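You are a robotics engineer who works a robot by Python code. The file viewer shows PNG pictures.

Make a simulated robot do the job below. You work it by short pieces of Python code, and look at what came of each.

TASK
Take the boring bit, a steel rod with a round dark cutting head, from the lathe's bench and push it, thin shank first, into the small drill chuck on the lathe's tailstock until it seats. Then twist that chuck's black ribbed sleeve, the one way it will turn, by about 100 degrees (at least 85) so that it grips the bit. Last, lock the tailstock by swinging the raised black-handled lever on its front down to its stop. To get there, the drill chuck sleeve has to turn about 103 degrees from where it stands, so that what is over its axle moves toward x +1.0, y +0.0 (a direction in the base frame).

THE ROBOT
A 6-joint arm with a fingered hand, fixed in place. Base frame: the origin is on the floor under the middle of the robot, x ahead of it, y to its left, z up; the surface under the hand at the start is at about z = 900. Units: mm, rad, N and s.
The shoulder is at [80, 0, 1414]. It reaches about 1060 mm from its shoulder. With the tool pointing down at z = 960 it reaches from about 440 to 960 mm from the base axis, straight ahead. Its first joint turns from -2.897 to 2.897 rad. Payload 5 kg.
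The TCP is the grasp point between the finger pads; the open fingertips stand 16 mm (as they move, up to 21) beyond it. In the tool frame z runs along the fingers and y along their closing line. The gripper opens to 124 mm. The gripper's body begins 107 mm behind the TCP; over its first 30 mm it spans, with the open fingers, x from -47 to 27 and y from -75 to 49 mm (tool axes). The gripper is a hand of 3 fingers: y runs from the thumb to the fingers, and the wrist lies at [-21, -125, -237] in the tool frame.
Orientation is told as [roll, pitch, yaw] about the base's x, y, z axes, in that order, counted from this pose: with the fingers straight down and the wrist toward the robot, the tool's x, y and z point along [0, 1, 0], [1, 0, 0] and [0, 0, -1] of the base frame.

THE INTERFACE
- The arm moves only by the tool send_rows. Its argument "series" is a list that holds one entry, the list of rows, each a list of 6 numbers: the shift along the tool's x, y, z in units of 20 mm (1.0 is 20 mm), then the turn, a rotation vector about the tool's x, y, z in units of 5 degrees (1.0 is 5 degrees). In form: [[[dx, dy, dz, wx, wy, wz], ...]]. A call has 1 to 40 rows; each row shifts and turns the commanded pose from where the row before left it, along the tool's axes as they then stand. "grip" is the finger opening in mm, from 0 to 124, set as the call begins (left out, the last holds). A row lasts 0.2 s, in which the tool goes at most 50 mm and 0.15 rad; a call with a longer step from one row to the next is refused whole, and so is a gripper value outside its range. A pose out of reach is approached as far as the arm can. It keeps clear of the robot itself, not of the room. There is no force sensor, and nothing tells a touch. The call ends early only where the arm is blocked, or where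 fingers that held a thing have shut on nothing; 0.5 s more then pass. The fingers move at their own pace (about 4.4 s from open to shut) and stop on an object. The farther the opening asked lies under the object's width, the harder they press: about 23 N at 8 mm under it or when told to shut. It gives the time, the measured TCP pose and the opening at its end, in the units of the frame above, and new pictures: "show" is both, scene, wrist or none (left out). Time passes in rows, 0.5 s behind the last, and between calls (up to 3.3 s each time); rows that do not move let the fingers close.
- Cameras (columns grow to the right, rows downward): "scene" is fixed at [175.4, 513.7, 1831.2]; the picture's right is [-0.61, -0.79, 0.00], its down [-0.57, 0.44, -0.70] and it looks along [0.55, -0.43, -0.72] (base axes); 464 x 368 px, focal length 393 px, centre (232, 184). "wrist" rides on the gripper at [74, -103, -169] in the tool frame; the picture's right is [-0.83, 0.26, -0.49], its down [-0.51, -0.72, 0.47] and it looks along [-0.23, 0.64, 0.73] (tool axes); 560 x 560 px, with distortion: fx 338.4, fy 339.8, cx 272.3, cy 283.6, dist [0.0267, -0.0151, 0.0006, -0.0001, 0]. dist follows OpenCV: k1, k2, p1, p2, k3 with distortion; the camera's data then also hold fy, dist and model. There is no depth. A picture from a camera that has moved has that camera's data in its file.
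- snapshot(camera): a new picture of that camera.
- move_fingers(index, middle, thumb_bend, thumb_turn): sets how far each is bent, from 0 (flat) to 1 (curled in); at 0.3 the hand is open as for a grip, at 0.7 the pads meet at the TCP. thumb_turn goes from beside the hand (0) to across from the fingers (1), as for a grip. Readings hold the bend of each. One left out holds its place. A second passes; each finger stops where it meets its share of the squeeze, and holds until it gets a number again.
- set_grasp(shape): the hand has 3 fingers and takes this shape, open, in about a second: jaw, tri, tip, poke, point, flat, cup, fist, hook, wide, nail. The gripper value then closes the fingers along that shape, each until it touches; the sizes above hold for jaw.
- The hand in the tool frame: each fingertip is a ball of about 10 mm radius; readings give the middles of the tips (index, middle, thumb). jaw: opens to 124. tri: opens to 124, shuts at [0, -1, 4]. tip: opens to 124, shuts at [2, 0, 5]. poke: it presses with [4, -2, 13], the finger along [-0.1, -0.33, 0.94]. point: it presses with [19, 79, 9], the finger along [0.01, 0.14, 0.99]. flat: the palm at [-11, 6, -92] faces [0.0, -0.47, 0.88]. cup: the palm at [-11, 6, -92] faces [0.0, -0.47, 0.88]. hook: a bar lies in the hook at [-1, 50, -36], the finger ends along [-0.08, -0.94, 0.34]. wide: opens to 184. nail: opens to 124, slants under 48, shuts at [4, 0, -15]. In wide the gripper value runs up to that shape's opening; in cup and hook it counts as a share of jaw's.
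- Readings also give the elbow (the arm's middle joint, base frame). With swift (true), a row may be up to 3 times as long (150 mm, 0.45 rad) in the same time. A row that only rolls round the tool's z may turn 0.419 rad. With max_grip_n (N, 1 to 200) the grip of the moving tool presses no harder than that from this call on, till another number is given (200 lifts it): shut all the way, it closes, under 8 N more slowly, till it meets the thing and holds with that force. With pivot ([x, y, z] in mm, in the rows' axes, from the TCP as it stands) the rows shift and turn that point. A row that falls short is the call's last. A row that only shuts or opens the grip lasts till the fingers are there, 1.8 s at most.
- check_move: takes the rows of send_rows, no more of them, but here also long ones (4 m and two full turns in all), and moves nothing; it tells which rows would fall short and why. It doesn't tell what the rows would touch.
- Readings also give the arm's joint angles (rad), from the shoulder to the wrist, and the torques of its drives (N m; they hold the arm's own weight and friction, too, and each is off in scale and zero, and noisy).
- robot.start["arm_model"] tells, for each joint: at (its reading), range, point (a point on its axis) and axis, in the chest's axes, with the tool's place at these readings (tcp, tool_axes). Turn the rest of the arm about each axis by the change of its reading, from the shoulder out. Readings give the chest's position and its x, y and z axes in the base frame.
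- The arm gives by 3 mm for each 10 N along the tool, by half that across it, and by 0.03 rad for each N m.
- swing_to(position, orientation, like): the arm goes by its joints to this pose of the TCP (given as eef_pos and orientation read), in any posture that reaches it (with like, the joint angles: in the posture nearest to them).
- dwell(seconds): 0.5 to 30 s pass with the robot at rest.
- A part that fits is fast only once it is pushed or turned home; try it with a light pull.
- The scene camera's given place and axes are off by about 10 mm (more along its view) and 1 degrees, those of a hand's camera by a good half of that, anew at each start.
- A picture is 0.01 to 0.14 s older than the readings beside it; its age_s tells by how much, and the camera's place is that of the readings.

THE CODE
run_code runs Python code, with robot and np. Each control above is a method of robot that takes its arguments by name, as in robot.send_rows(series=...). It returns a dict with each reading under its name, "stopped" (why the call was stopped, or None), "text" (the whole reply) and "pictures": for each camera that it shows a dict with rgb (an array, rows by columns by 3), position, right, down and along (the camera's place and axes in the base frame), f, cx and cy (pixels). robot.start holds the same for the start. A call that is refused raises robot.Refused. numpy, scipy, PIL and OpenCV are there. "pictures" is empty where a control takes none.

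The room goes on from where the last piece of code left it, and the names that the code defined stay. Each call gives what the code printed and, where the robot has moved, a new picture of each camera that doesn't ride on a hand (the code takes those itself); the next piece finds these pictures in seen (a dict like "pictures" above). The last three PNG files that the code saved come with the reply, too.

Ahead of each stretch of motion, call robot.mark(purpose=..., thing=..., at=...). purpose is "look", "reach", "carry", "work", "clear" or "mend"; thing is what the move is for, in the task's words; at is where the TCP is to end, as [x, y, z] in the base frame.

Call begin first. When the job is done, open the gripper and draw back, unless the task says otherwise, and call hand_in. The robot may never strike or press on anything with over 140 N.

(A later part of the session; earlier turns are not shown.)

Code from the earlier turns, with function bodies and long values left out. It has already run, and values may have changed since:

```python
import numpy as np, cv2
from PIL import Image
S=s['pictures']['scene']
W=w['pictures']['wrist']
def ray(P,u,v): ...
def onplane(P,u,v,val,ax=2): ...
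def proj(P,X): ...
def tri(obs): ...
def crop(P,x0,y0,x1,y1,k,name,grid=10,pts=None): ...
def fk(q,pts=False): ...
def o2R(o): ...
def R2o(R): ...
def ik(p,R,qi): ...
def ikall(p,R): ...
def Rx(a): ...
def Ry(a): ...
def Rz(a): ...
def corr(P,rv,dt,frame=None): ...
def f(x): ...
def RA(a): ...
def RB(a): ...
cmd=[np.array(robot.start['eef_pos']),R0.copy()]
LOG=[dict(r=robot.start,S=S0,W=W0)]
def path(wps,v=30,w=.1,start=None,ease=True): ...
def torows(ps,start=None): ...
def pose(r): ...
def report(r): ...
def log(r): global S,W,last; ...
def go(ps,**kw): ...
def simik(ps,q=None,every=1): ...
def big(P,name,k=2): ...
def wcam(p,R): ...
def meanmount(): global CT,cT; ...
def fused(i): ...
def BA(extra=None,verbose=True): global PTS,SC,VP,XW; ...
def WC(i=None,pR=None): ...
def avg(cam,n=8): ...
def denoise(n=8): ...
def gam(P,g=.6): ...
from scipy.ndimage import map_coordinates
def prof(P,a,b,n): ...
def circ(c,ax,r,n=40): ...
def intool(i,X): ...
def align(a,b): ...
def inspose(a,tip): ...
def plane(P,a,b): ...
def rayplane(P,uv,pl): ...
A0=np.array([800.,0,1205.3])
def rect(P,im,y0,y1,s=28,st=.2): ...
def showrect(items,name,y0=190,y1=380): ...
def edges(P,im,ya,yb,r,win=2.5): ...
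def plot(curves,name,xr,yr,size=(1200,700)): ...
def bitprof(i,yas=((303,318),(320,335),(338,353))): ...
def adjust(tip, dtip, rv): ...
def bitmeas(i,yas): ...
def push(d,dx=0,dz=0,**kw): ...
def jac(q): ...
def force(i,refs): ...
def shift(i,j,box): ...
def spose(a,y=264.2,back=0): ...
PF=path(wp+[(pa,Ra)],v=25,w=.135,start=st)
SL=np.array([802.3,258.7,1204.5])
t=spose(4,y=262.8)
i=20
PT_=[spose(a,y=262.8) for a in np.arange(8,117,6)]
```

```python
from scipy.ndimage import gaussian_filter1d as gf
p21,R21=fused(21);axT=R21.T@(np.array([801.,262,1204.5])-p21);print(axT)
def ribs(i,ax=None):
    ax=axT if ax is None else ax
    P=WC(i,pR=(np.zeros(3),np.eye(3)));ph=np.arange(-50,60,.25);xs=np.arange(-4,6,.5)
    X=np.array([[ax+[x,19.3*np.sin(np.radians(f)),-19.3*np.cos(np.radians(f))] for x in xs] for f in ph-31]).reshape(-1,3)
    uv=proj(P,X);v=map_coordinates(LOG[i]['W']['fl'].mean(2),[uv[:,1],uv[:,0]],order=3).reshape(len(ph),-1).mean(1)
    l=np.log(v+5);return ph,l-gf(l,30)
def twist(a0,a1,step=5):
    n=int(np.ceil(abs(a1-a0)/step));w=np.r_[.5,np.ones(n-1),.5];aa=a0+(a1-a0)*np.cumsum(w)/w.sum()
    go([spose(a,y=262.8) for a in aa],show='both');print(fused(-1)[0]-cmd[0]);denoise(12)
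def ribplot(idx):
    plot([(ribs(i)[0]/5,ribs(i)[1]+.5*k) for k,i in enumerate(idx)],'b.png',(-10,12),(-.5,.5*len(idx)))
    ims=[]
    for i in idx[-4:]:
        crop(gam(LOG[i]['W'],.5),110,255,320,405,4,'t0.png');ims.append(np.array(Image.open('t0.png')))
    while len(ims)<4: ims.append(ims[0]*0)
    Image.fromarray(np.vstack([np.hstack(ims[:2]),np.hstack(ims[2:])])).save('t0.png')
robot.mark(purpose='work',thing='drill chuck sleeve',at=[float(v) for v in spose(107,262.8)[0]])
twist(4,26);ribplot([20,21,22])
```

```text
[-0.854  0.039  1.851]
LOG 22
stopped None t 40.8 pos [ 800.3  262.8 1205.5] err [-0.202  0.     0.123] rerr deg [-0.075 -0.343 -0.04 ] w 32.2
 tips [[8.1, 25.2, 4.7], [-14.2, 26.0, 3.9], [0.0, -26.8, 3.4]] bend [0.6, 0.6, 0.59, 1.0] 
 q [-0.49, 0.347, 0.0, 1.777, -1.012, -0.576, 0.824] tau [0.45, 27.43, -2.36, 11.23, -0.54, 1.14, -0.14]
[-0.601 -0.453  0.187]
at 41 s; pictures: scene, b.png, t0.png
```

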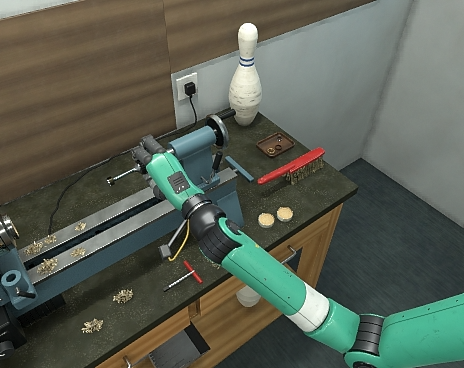

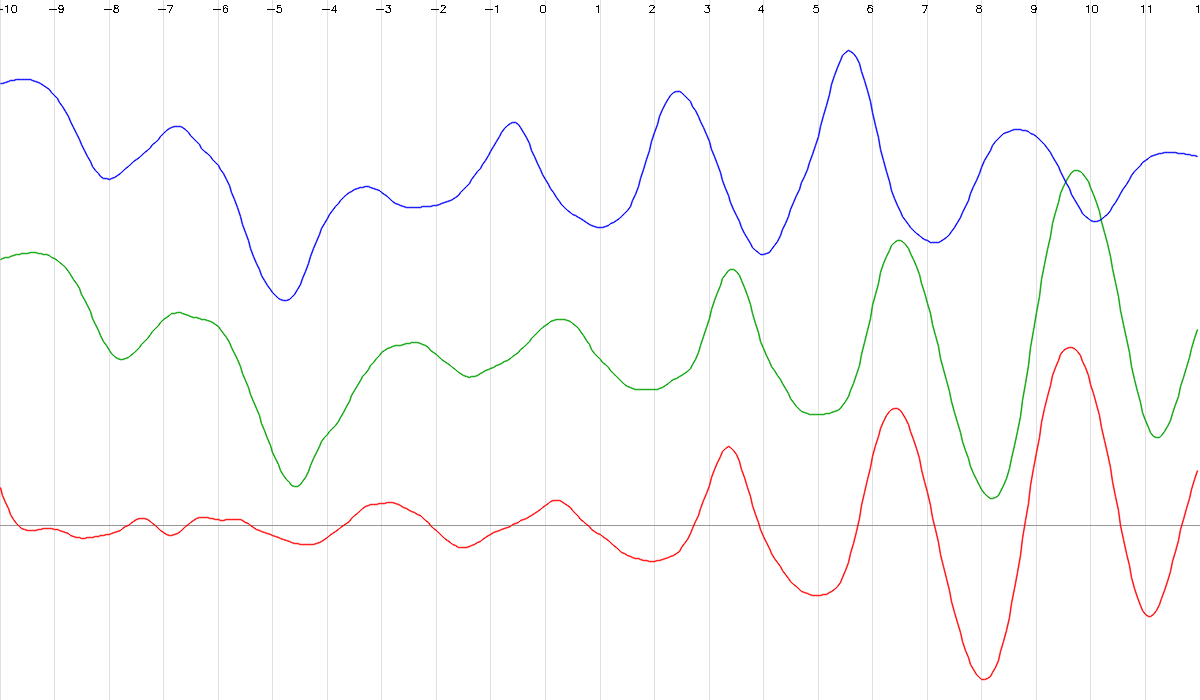

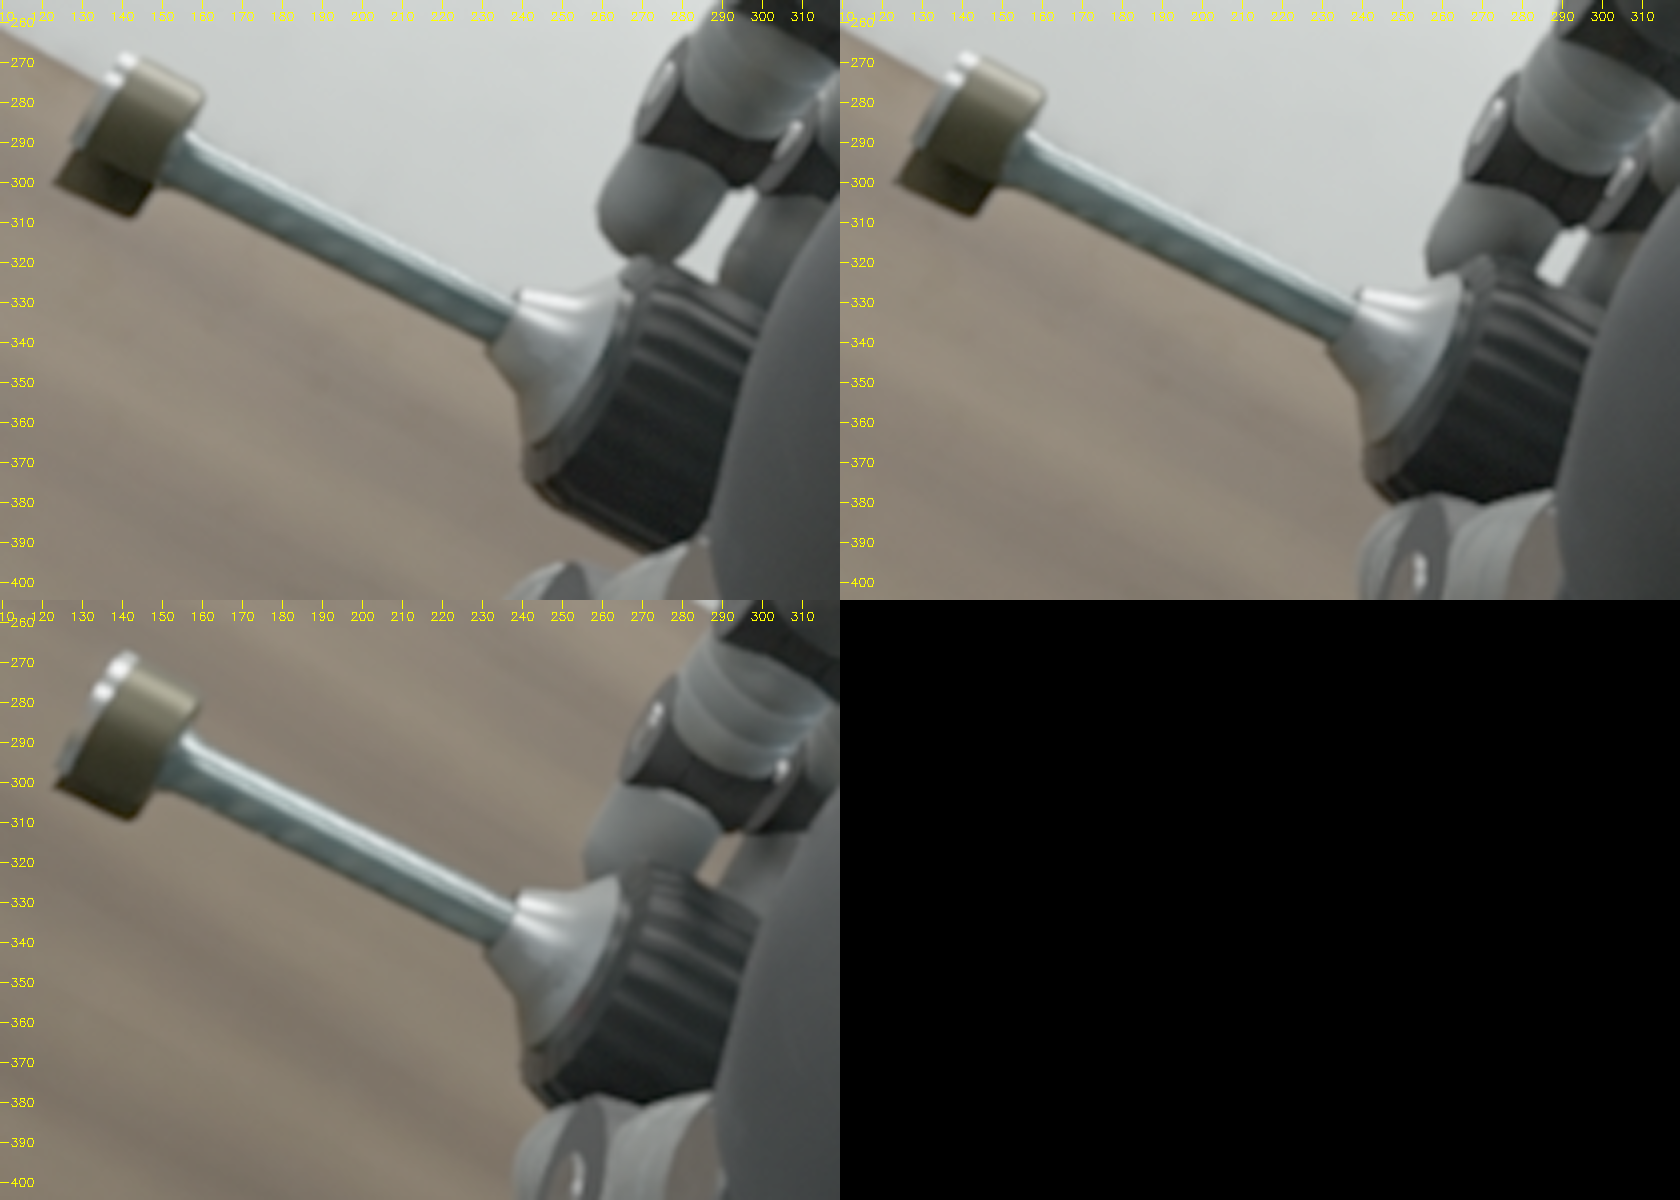

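```python
def ribsB(i,ya=256,yb=267):
    P=WC(i);im=LOG[i]['W']['fl']
    # lateral place of the axis from the nose cone's base
    o,ys,ss,n=rect(P,im,276.5,278,s=22,st=.1);pr=o.mean(1)
    g=np.linalg.norm(gf(pr,4,axis=0,order=1),axis=1)
    return P,im,n
def ribB(i,s0):
    P,im,n=ribsB(i);ph=np.arange(-40,70,.25);ys=np.arange(257,267,.5)
    X=np.array([[A0+n*s0+[-19.3*np.cos(np.radians(f)),y,19.3*np.sin(np.radians(f))] for y in ys] for f in ph]).reshape(-1,3)
    uv=proj(P,X);v=map_coordinates(im.mean(2),[uv[:,1],uv[:,0]],order=3).reshape(len(ph),-1).mean(1);l=np.log(v+5);return ph/5,l-gf(l,30)
showrect([(WC(i),LOG[i]['W']['fl']) for i in(18,19,21,22)],'a.png',220,360)
def nosec(i):
    o,ys,ss,n=rect(WC(i),LOG[i]['W']['fl'],290,294,s=10,st=.1);pr=o.mean(1);c=pr[:,2]-pr[:,0]
    h=(c[:20].mean()+c[-20:].mean())/2;h=(h+np.median(c[c>h+.6*(c.max()-h)]))/2;e=ss[c>h];return (e[0]+e[-1])/2
S0_={i:nosec(i)+.45 for i in(18,19,21,22)};print(S0_)
plot([(ribB(i,S0_[i])[0],ribB(i,S0_[i])[1]+.5*k) for k,i in enumerate((18,19,21,22))],'b.png',(-8,14),(-.5,2))
# gravity model of the wrist
def gr(i):
    q=np.array(LOG[i]['r']['joint angles']);J=jac(q);p,R=fk(q);g=np.array([0,0,1.])
    return [np.r_[[J[3:,j]@np.cross(R[:,k],g) for k in range(3)],np.eye(3)[j-3]] for j in(3,4,5)],np.array(LOG[i]['r']['joint torques'])[4:]
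free=[0,1,2,3,6,8,9,10,11,12,13,14,18,19,20]
A_=np.vstack([gr(i)[0] for i in free]);b_=np.concatenate([gr(i)[1] for i in free]);th=np.linalg.lstsq(A_,b_,rcond=None)[0];print(th,(A_@th-b_).reshape(-1,3).std(0))
def wres(i): 
    r=gr(i)[1]-np.array(gr(i)[0])@th;ay=jac(np.array(LOG[i]['r']['joint angles']))[4,3:];return r,r@ay/(ay@ay)
for i in(19,20,21,22):print(i,wres(i))
ims=[]
for i in (21,22):
    crop(gam(LOG[i]['S']),100,130,180,200,10,'t.png');ims.append(np.array(Image.open('t.png')))
Image.fromarray(np.hstack(ims)).save('t.png')
```

```text
[0.008 0.    1.   ]
[-0.359  0.     0.934]
[-0.452  0.     0.892]
[-0.085  0.     0.996]
{18: np.float64(-0.10000000000003356), 19: np.float64(-1.650000000000028), 21: np.float64(3.2499999999999547), 22: np.float64(-0.7500000000000313)}
[ 0.207  1.833  1.99   0.151 -0.208 -0.23 ] [0.191 0.214 0.115]
19 (array([ 0.157,  0.267, -0.045]), np.float64(0.489857430923705))
20 (array([-0.129,  0.48 ,  0.036]), np.float64(0.41639683324189897))
21 (array([ 0.178,  0.573, -0.255]), np.float64(0.8391833477601274))
22 (array([ 0.19 , -0.375, -0.114]), np.float64(0.5333037153594528))
at 41 s; pictures: a.png, b.png, t.png
```

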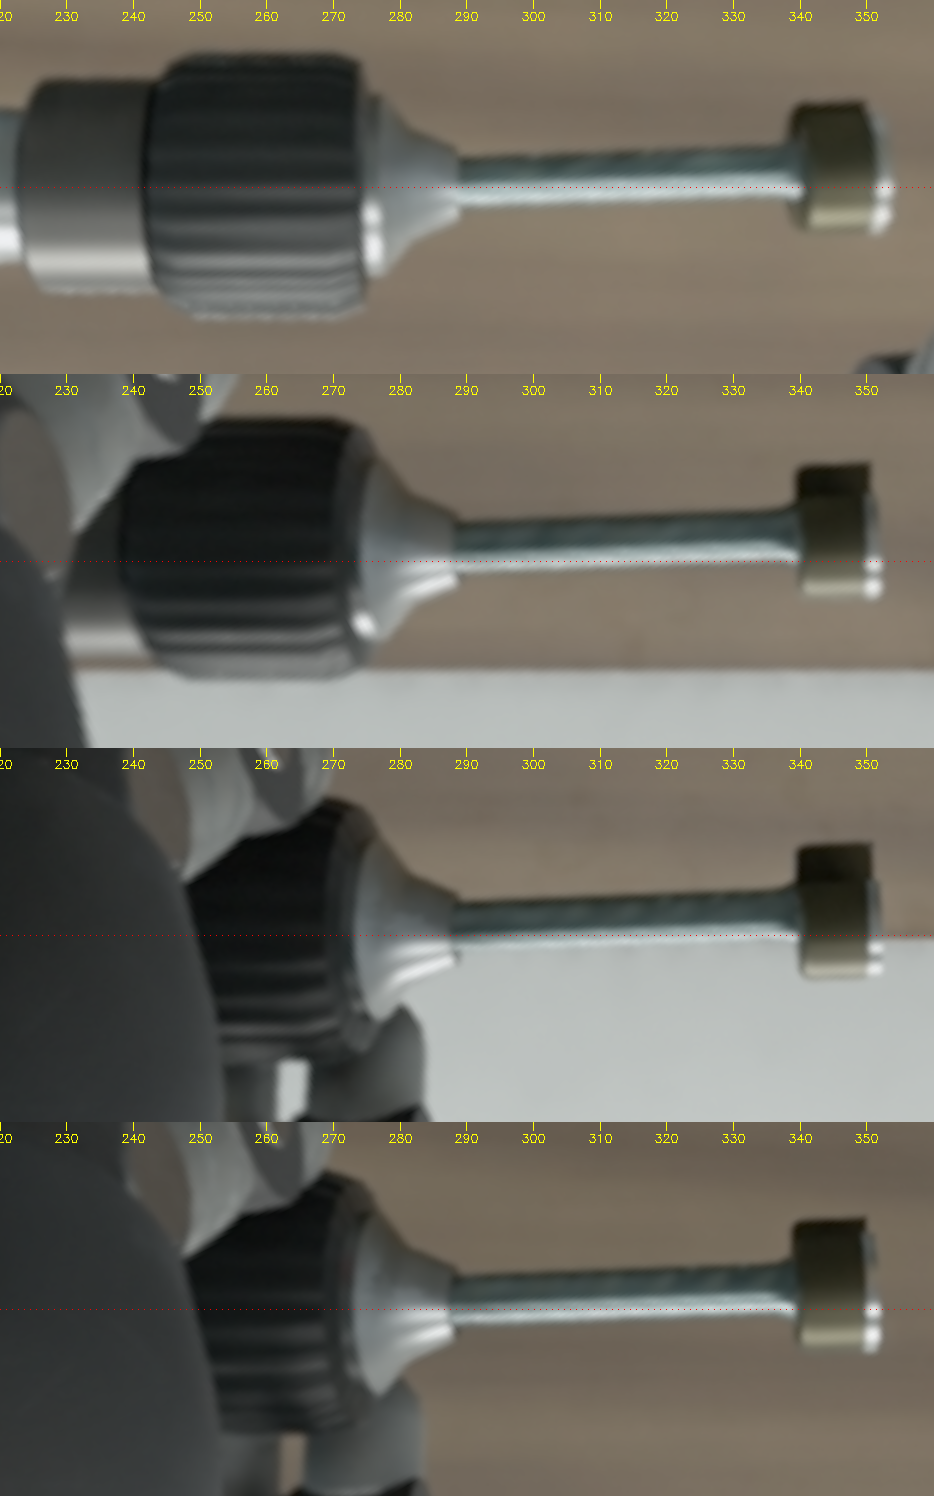

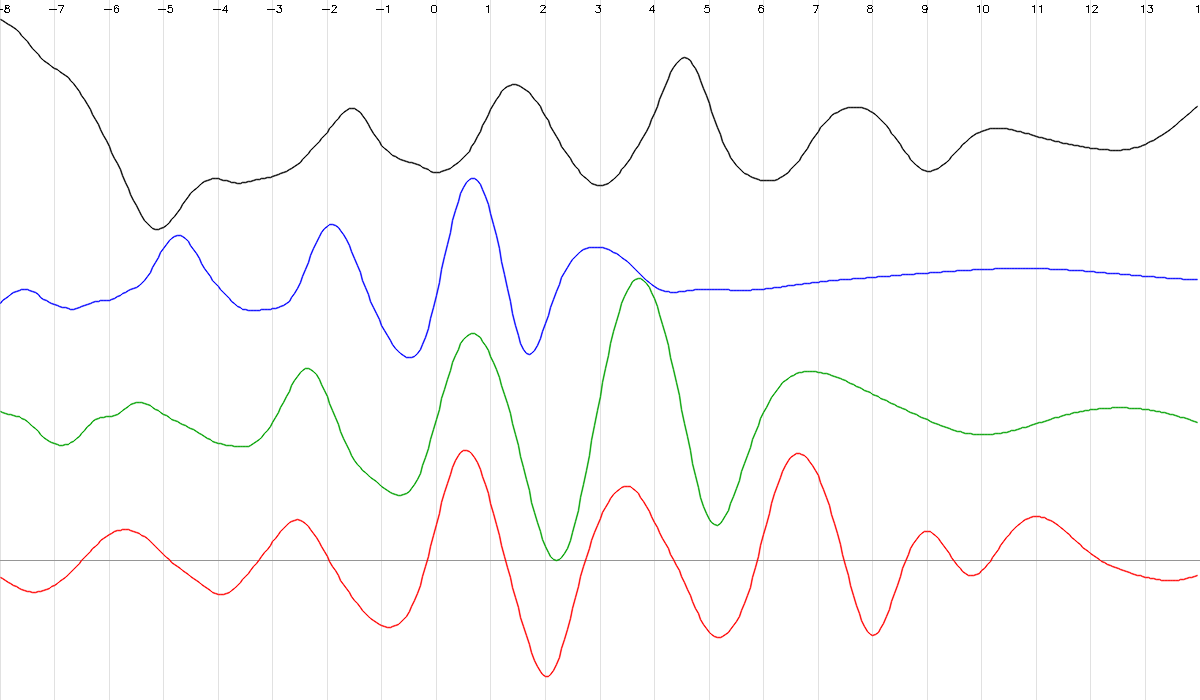

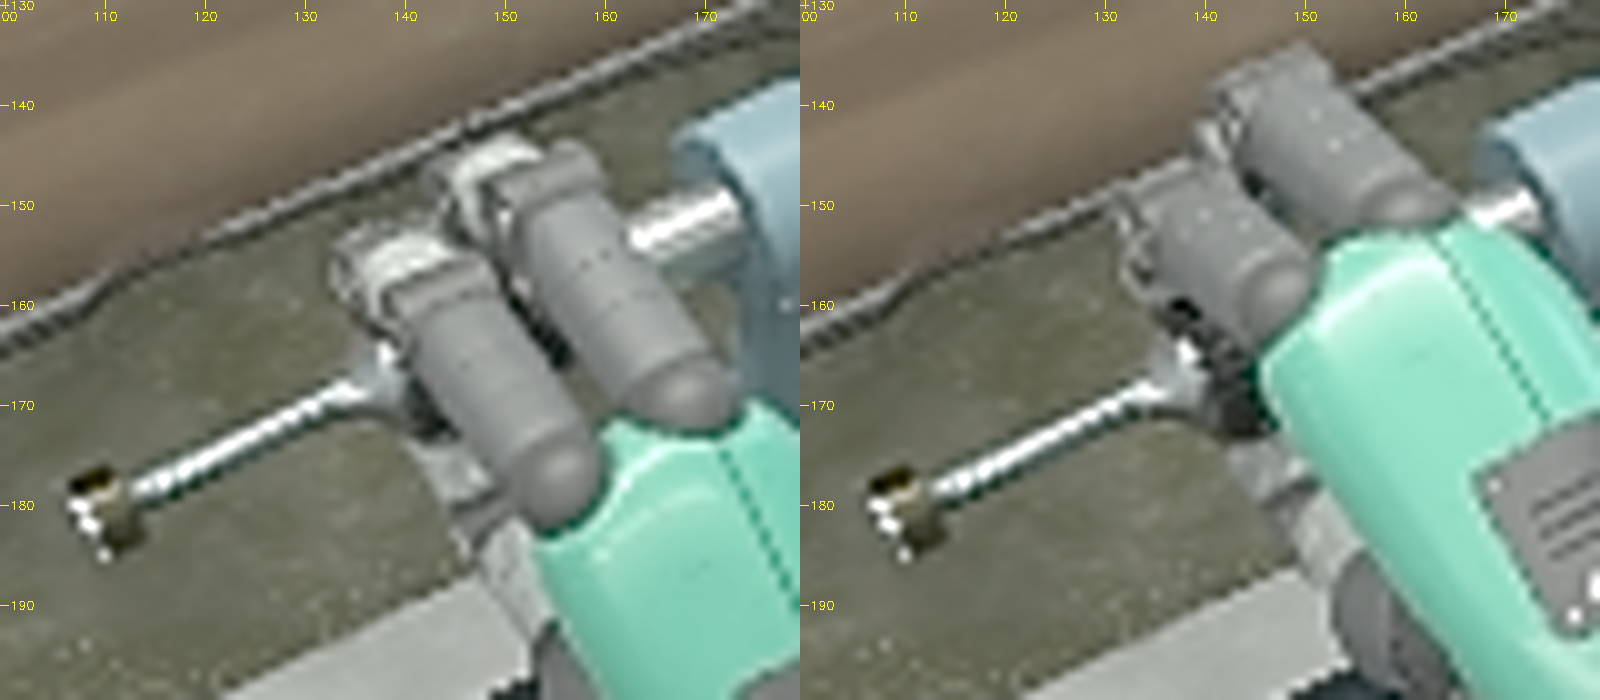

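```python
twist(26,78.5,6);ribplot([21,22,23]);print(wres(23))
```

```text
LOG 23
stopped None t 43.1 pos [ 801.7  264.1 1204.4] err [-0.201  1.3   -2.06 ] rerr deg [-0.056 -0.303  0.218] w 31.3
 tips [[7.9, 23.6, 3.9], [-14.1, 24.8, 3.8], [0.0, -26.8, 3.4]] bend [0.61, 0.61, 0.59, 1.0] 
 q [-0.414, 0.819, 0.0, 1.609, -0.305, -1.618, 0.264] tau [0.52, 45.0, -2.68, 12.3, 0.16, 2.48, 0.05]
[-0.407  0.491 -1.637]
(array([0.459, 0.53 , 0.124]), np.float64(-0.38992069549808284))
at 43 s; pictures: scene, b.png, t0.png
```

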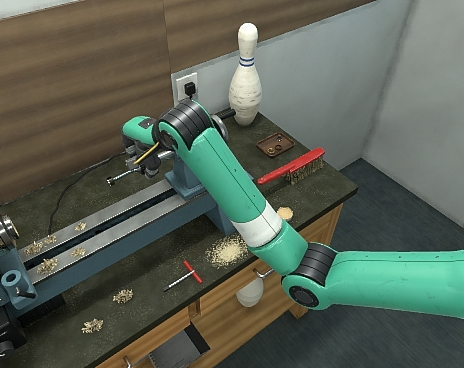

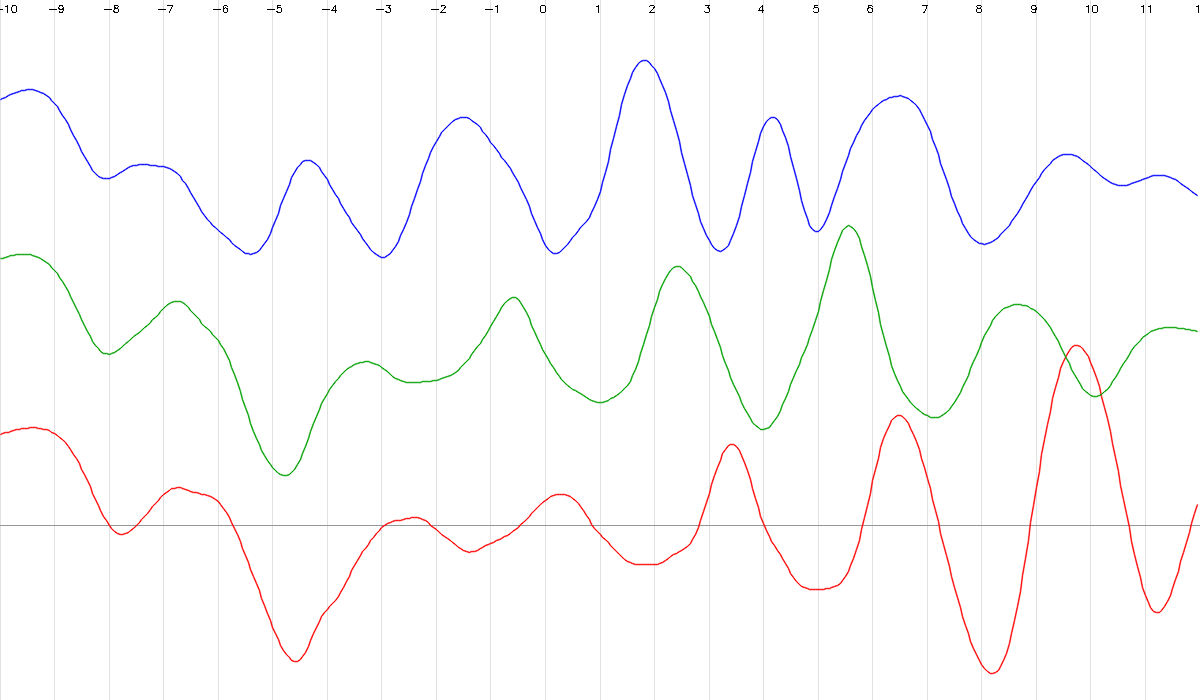

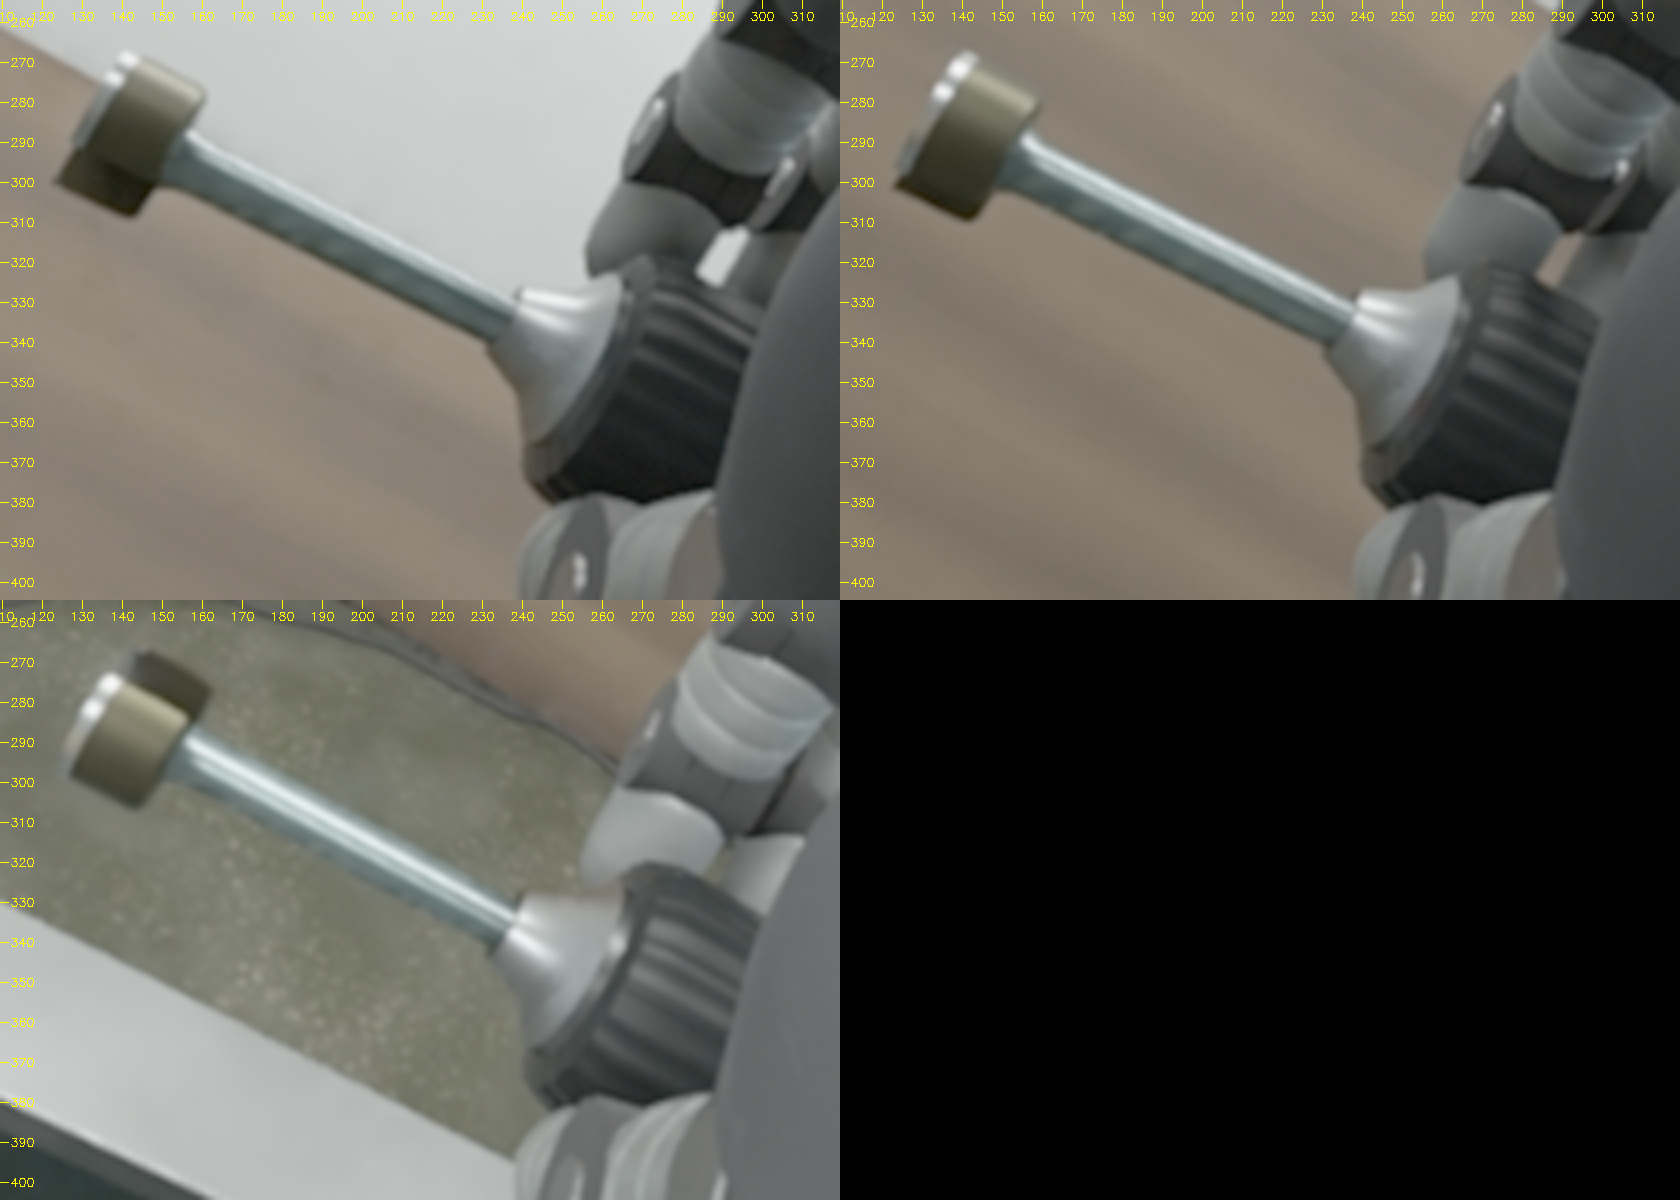

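```python
SL[2]-=.8
twist(78.5,108.5,6);ribplot([21,22,23,24]);print(wres(24));crop(gam(S),90,100,240,210,8,'s.png')
```

```text
LOG 24
stopped None t 44.6 pos [ 801.3  261.9 1203.1] err [-1.635 -0.9   -2.497] rerr deg [ 0.055 -0.28   0.154] w 30.1
 tips [[8.9, 24.1, 4.3], [-15.4, 23.4, 3.3], [0.5, -27.2, 3.7]] bend [0.61, 0.61, 0.59, 1.0] 
 q [-0.342, 1.161, 0.0, 1.035, -0.113, -1.883, 0.288] tau [0.21, 53.52, -1.84, 13.35, 0.36, 2.32, 0.04]
[-1.764 -0.749 -2.827]
(array([0.353, 1.398, 0.203]), np.float64(-1.2532811692968273))
at 45 s; pictures: scene, b.png, t0.png, s.png
```

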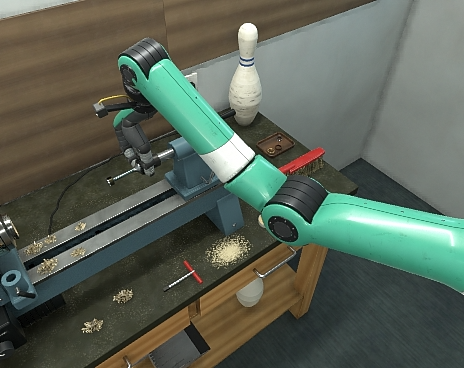

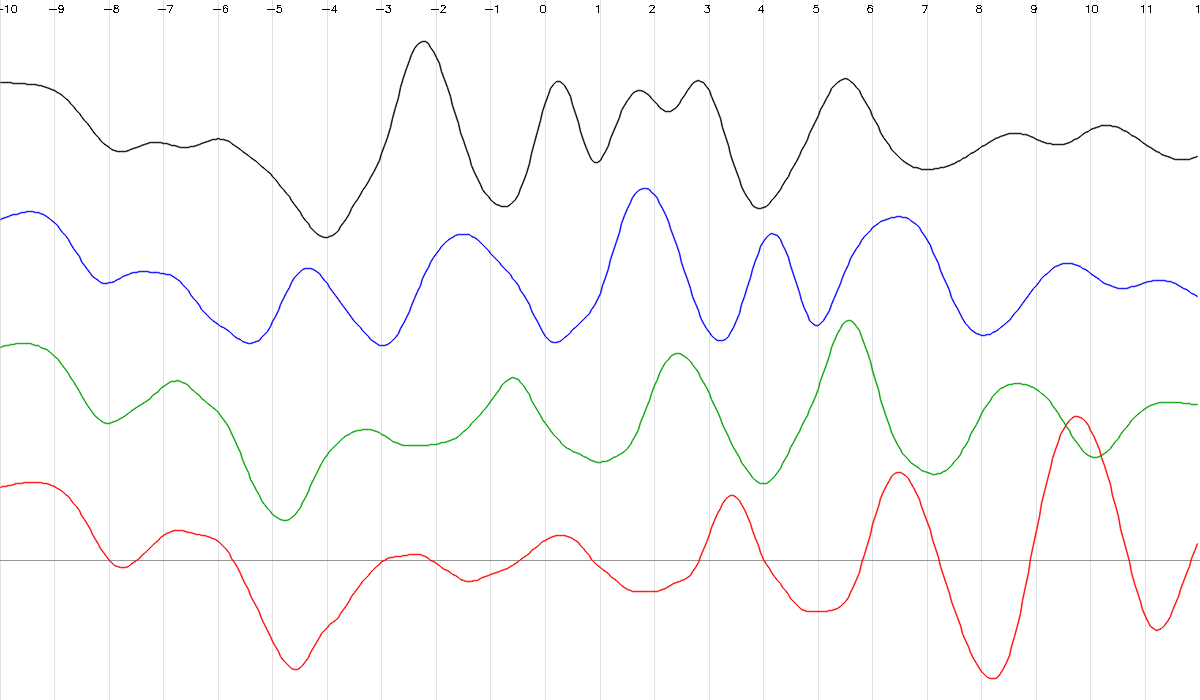

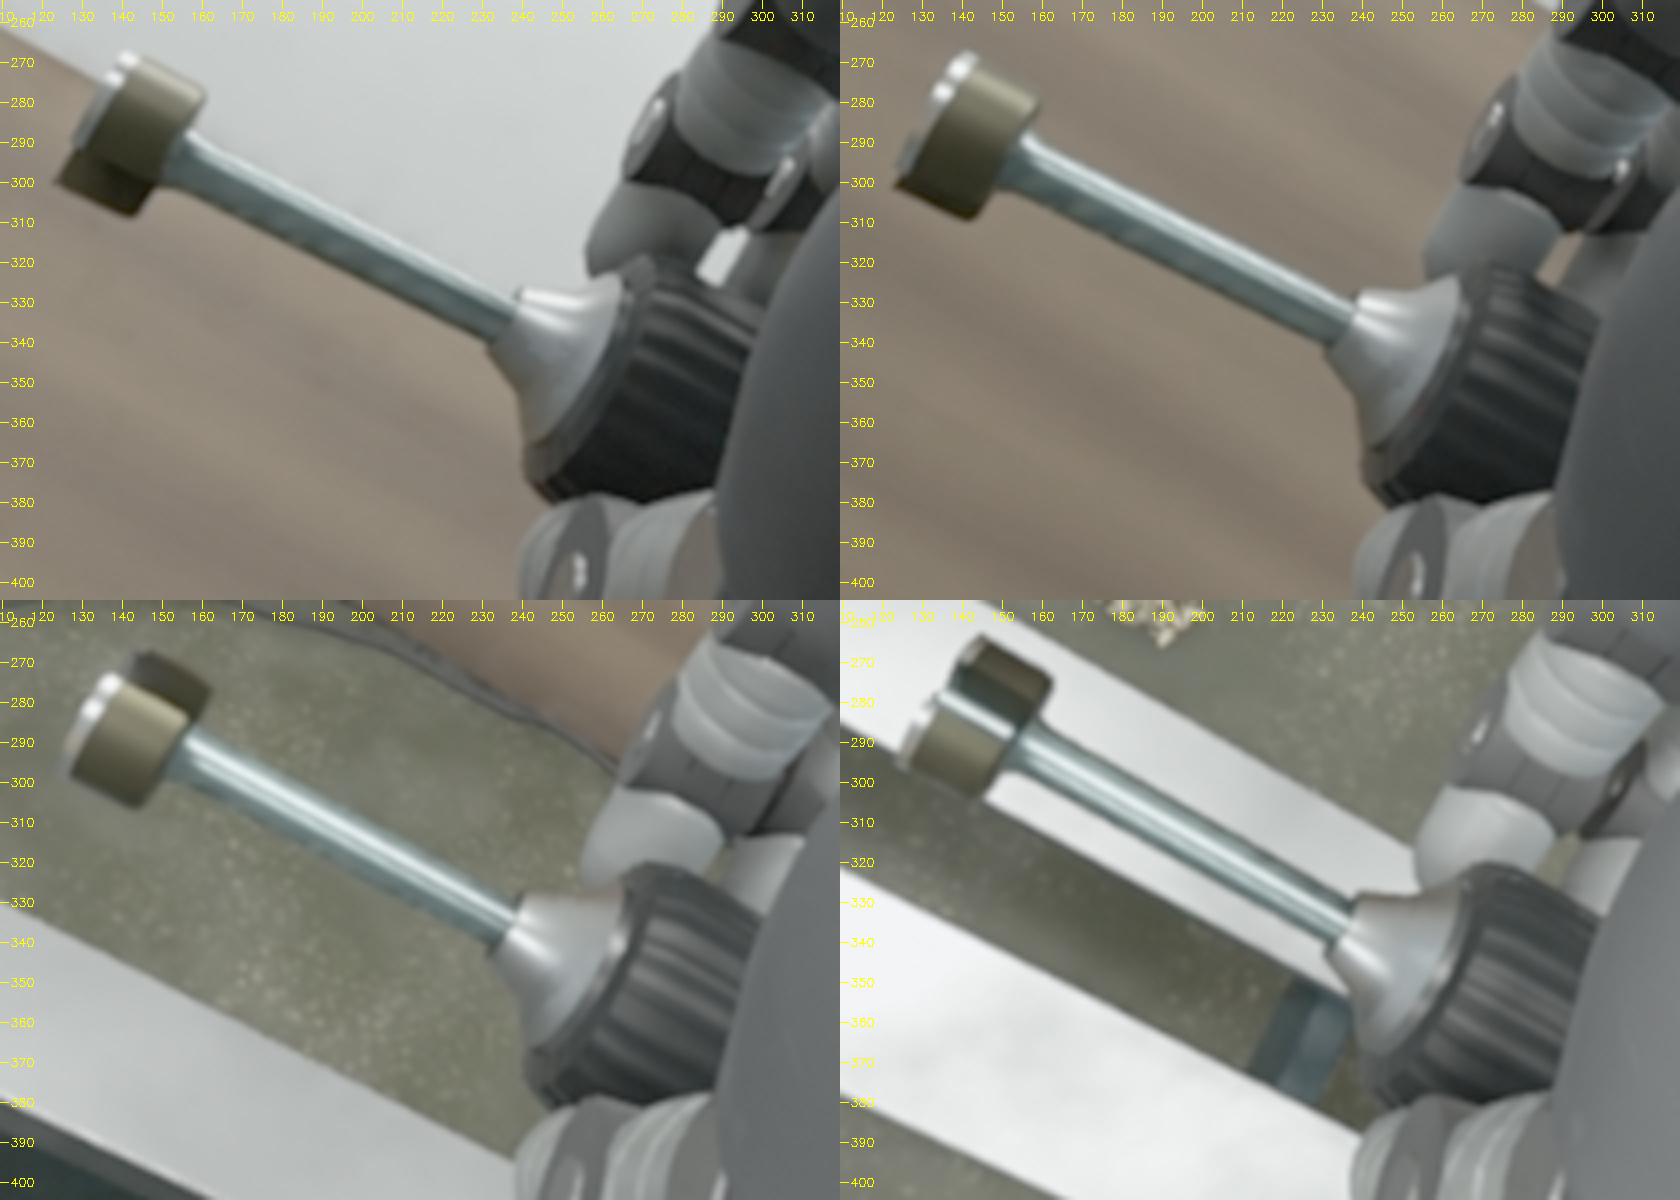

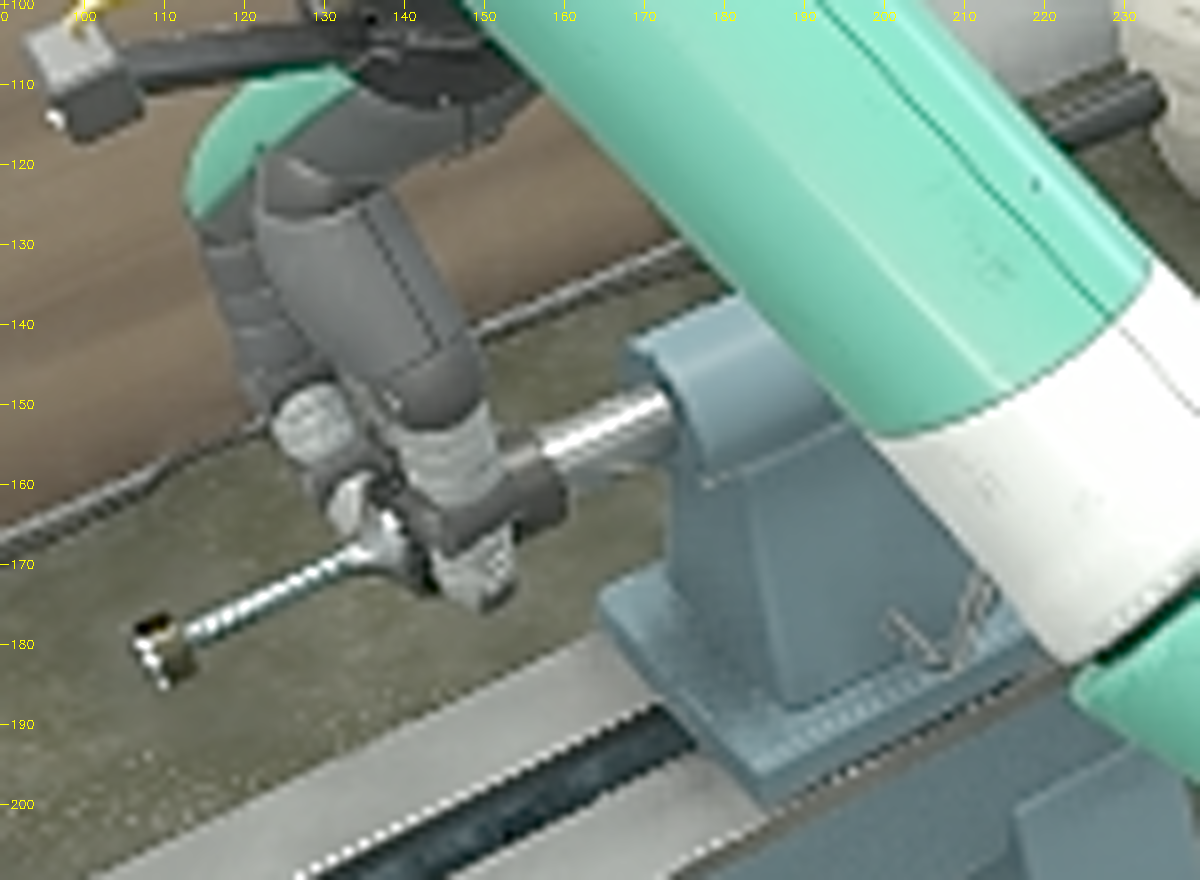

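```python
SL[2]-=.8;SL[0]-=.5
for a in(116,118,120,122,124): print(a,robot.check_move(series=[torows([spose(112,262.8),spose(116,262.8),spose(a,262.8)])])['text'].split('\n')[0])
twist(108.5,117.5,4);ribplot([22,23,24,25]);print(wres(25))
```

```text
116 every row is in reach
118 every row is in reach
120 every row is in reach
122 every row is in reach
124 every row is in reach
LOG 25
stopped None t 45.7 pos [ 798.7  263.5 1200.7] err [-4.023  0.7   -3.974] rerr deg [-0.101 -0.457  0.282] w 29.7
 tips [[8.4, 23.5, 3.6], [-15.4, 23.4, 3.3], [-0.4, -27.1, 4.2]] bend [0.61, 0.61, 0.6, 1.0] 
 q [-0.326, 1.292, 0.0, 0.75, -0.058, -1.878, 0.3] tau [0.77, 57.2, -2.7, 15.73, 0.86, 1.89, -0.06]
[-3.402  0.485 -3.999]
(array([0.74 , 1.347, 0.134]), np.float64(-1.0827359179239857))
at 46 s; pictures: scene, b.png, t0.png
```

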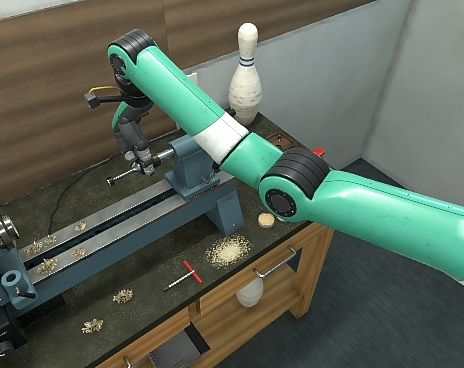

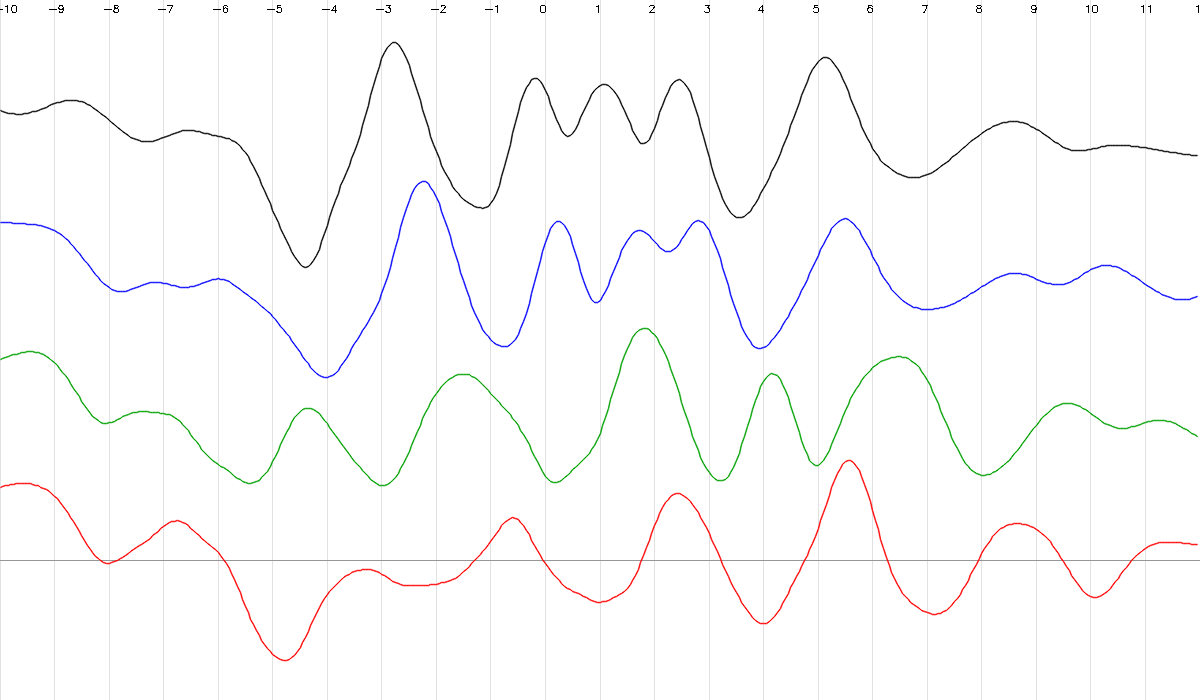

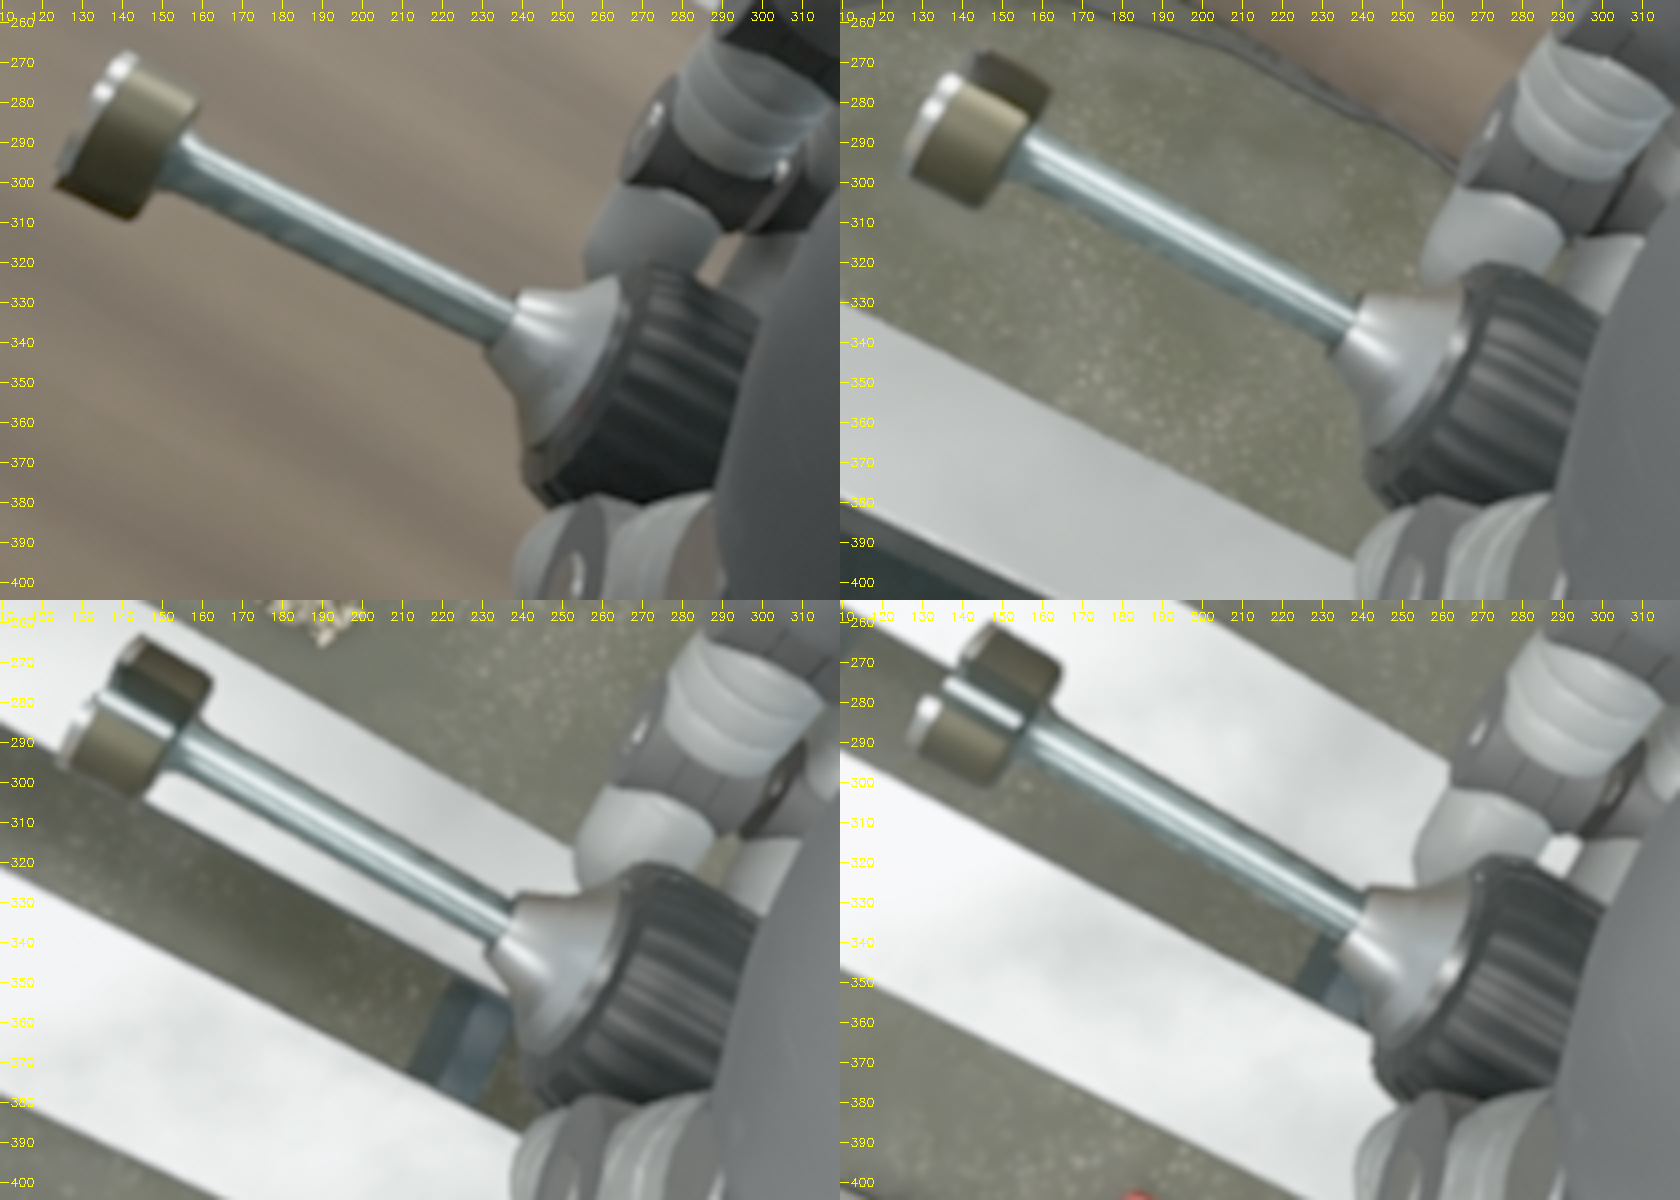

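```python
SL[2]-=1.5;SL[0]-=1.2
twist(117.5,123,3);ribplot([23,24,25,26]);print(wres(26))
```

```text
LOG 26
stopped None t 46.6 pos [ 798.   262.9 1198.6] err [-3.689  0.1   -4.477] rerr deg [-0.048  0.117 -0.026] w 28.8
 tips [[8.9, 22.1, 4.2], [-15.0, 23.5, 4.8], [0.1, -25.3, 3.1]] bend [0.62, 0.62, 0.6, 1.0] 
 q [-0.314, 1.454, 0.0, 0.393, -0.023, -1.782, 0.309] tau [0.85, 58.51, -2.43, 17.04, 0.24, 3.0, -0.11]
[-3.308 -0.2   -3.975]
(array([0.036, 2.717, 0.106]), np.float64(-2.5886186791568164))
at 47 s; pictures: scene, b.png, t0.png
```

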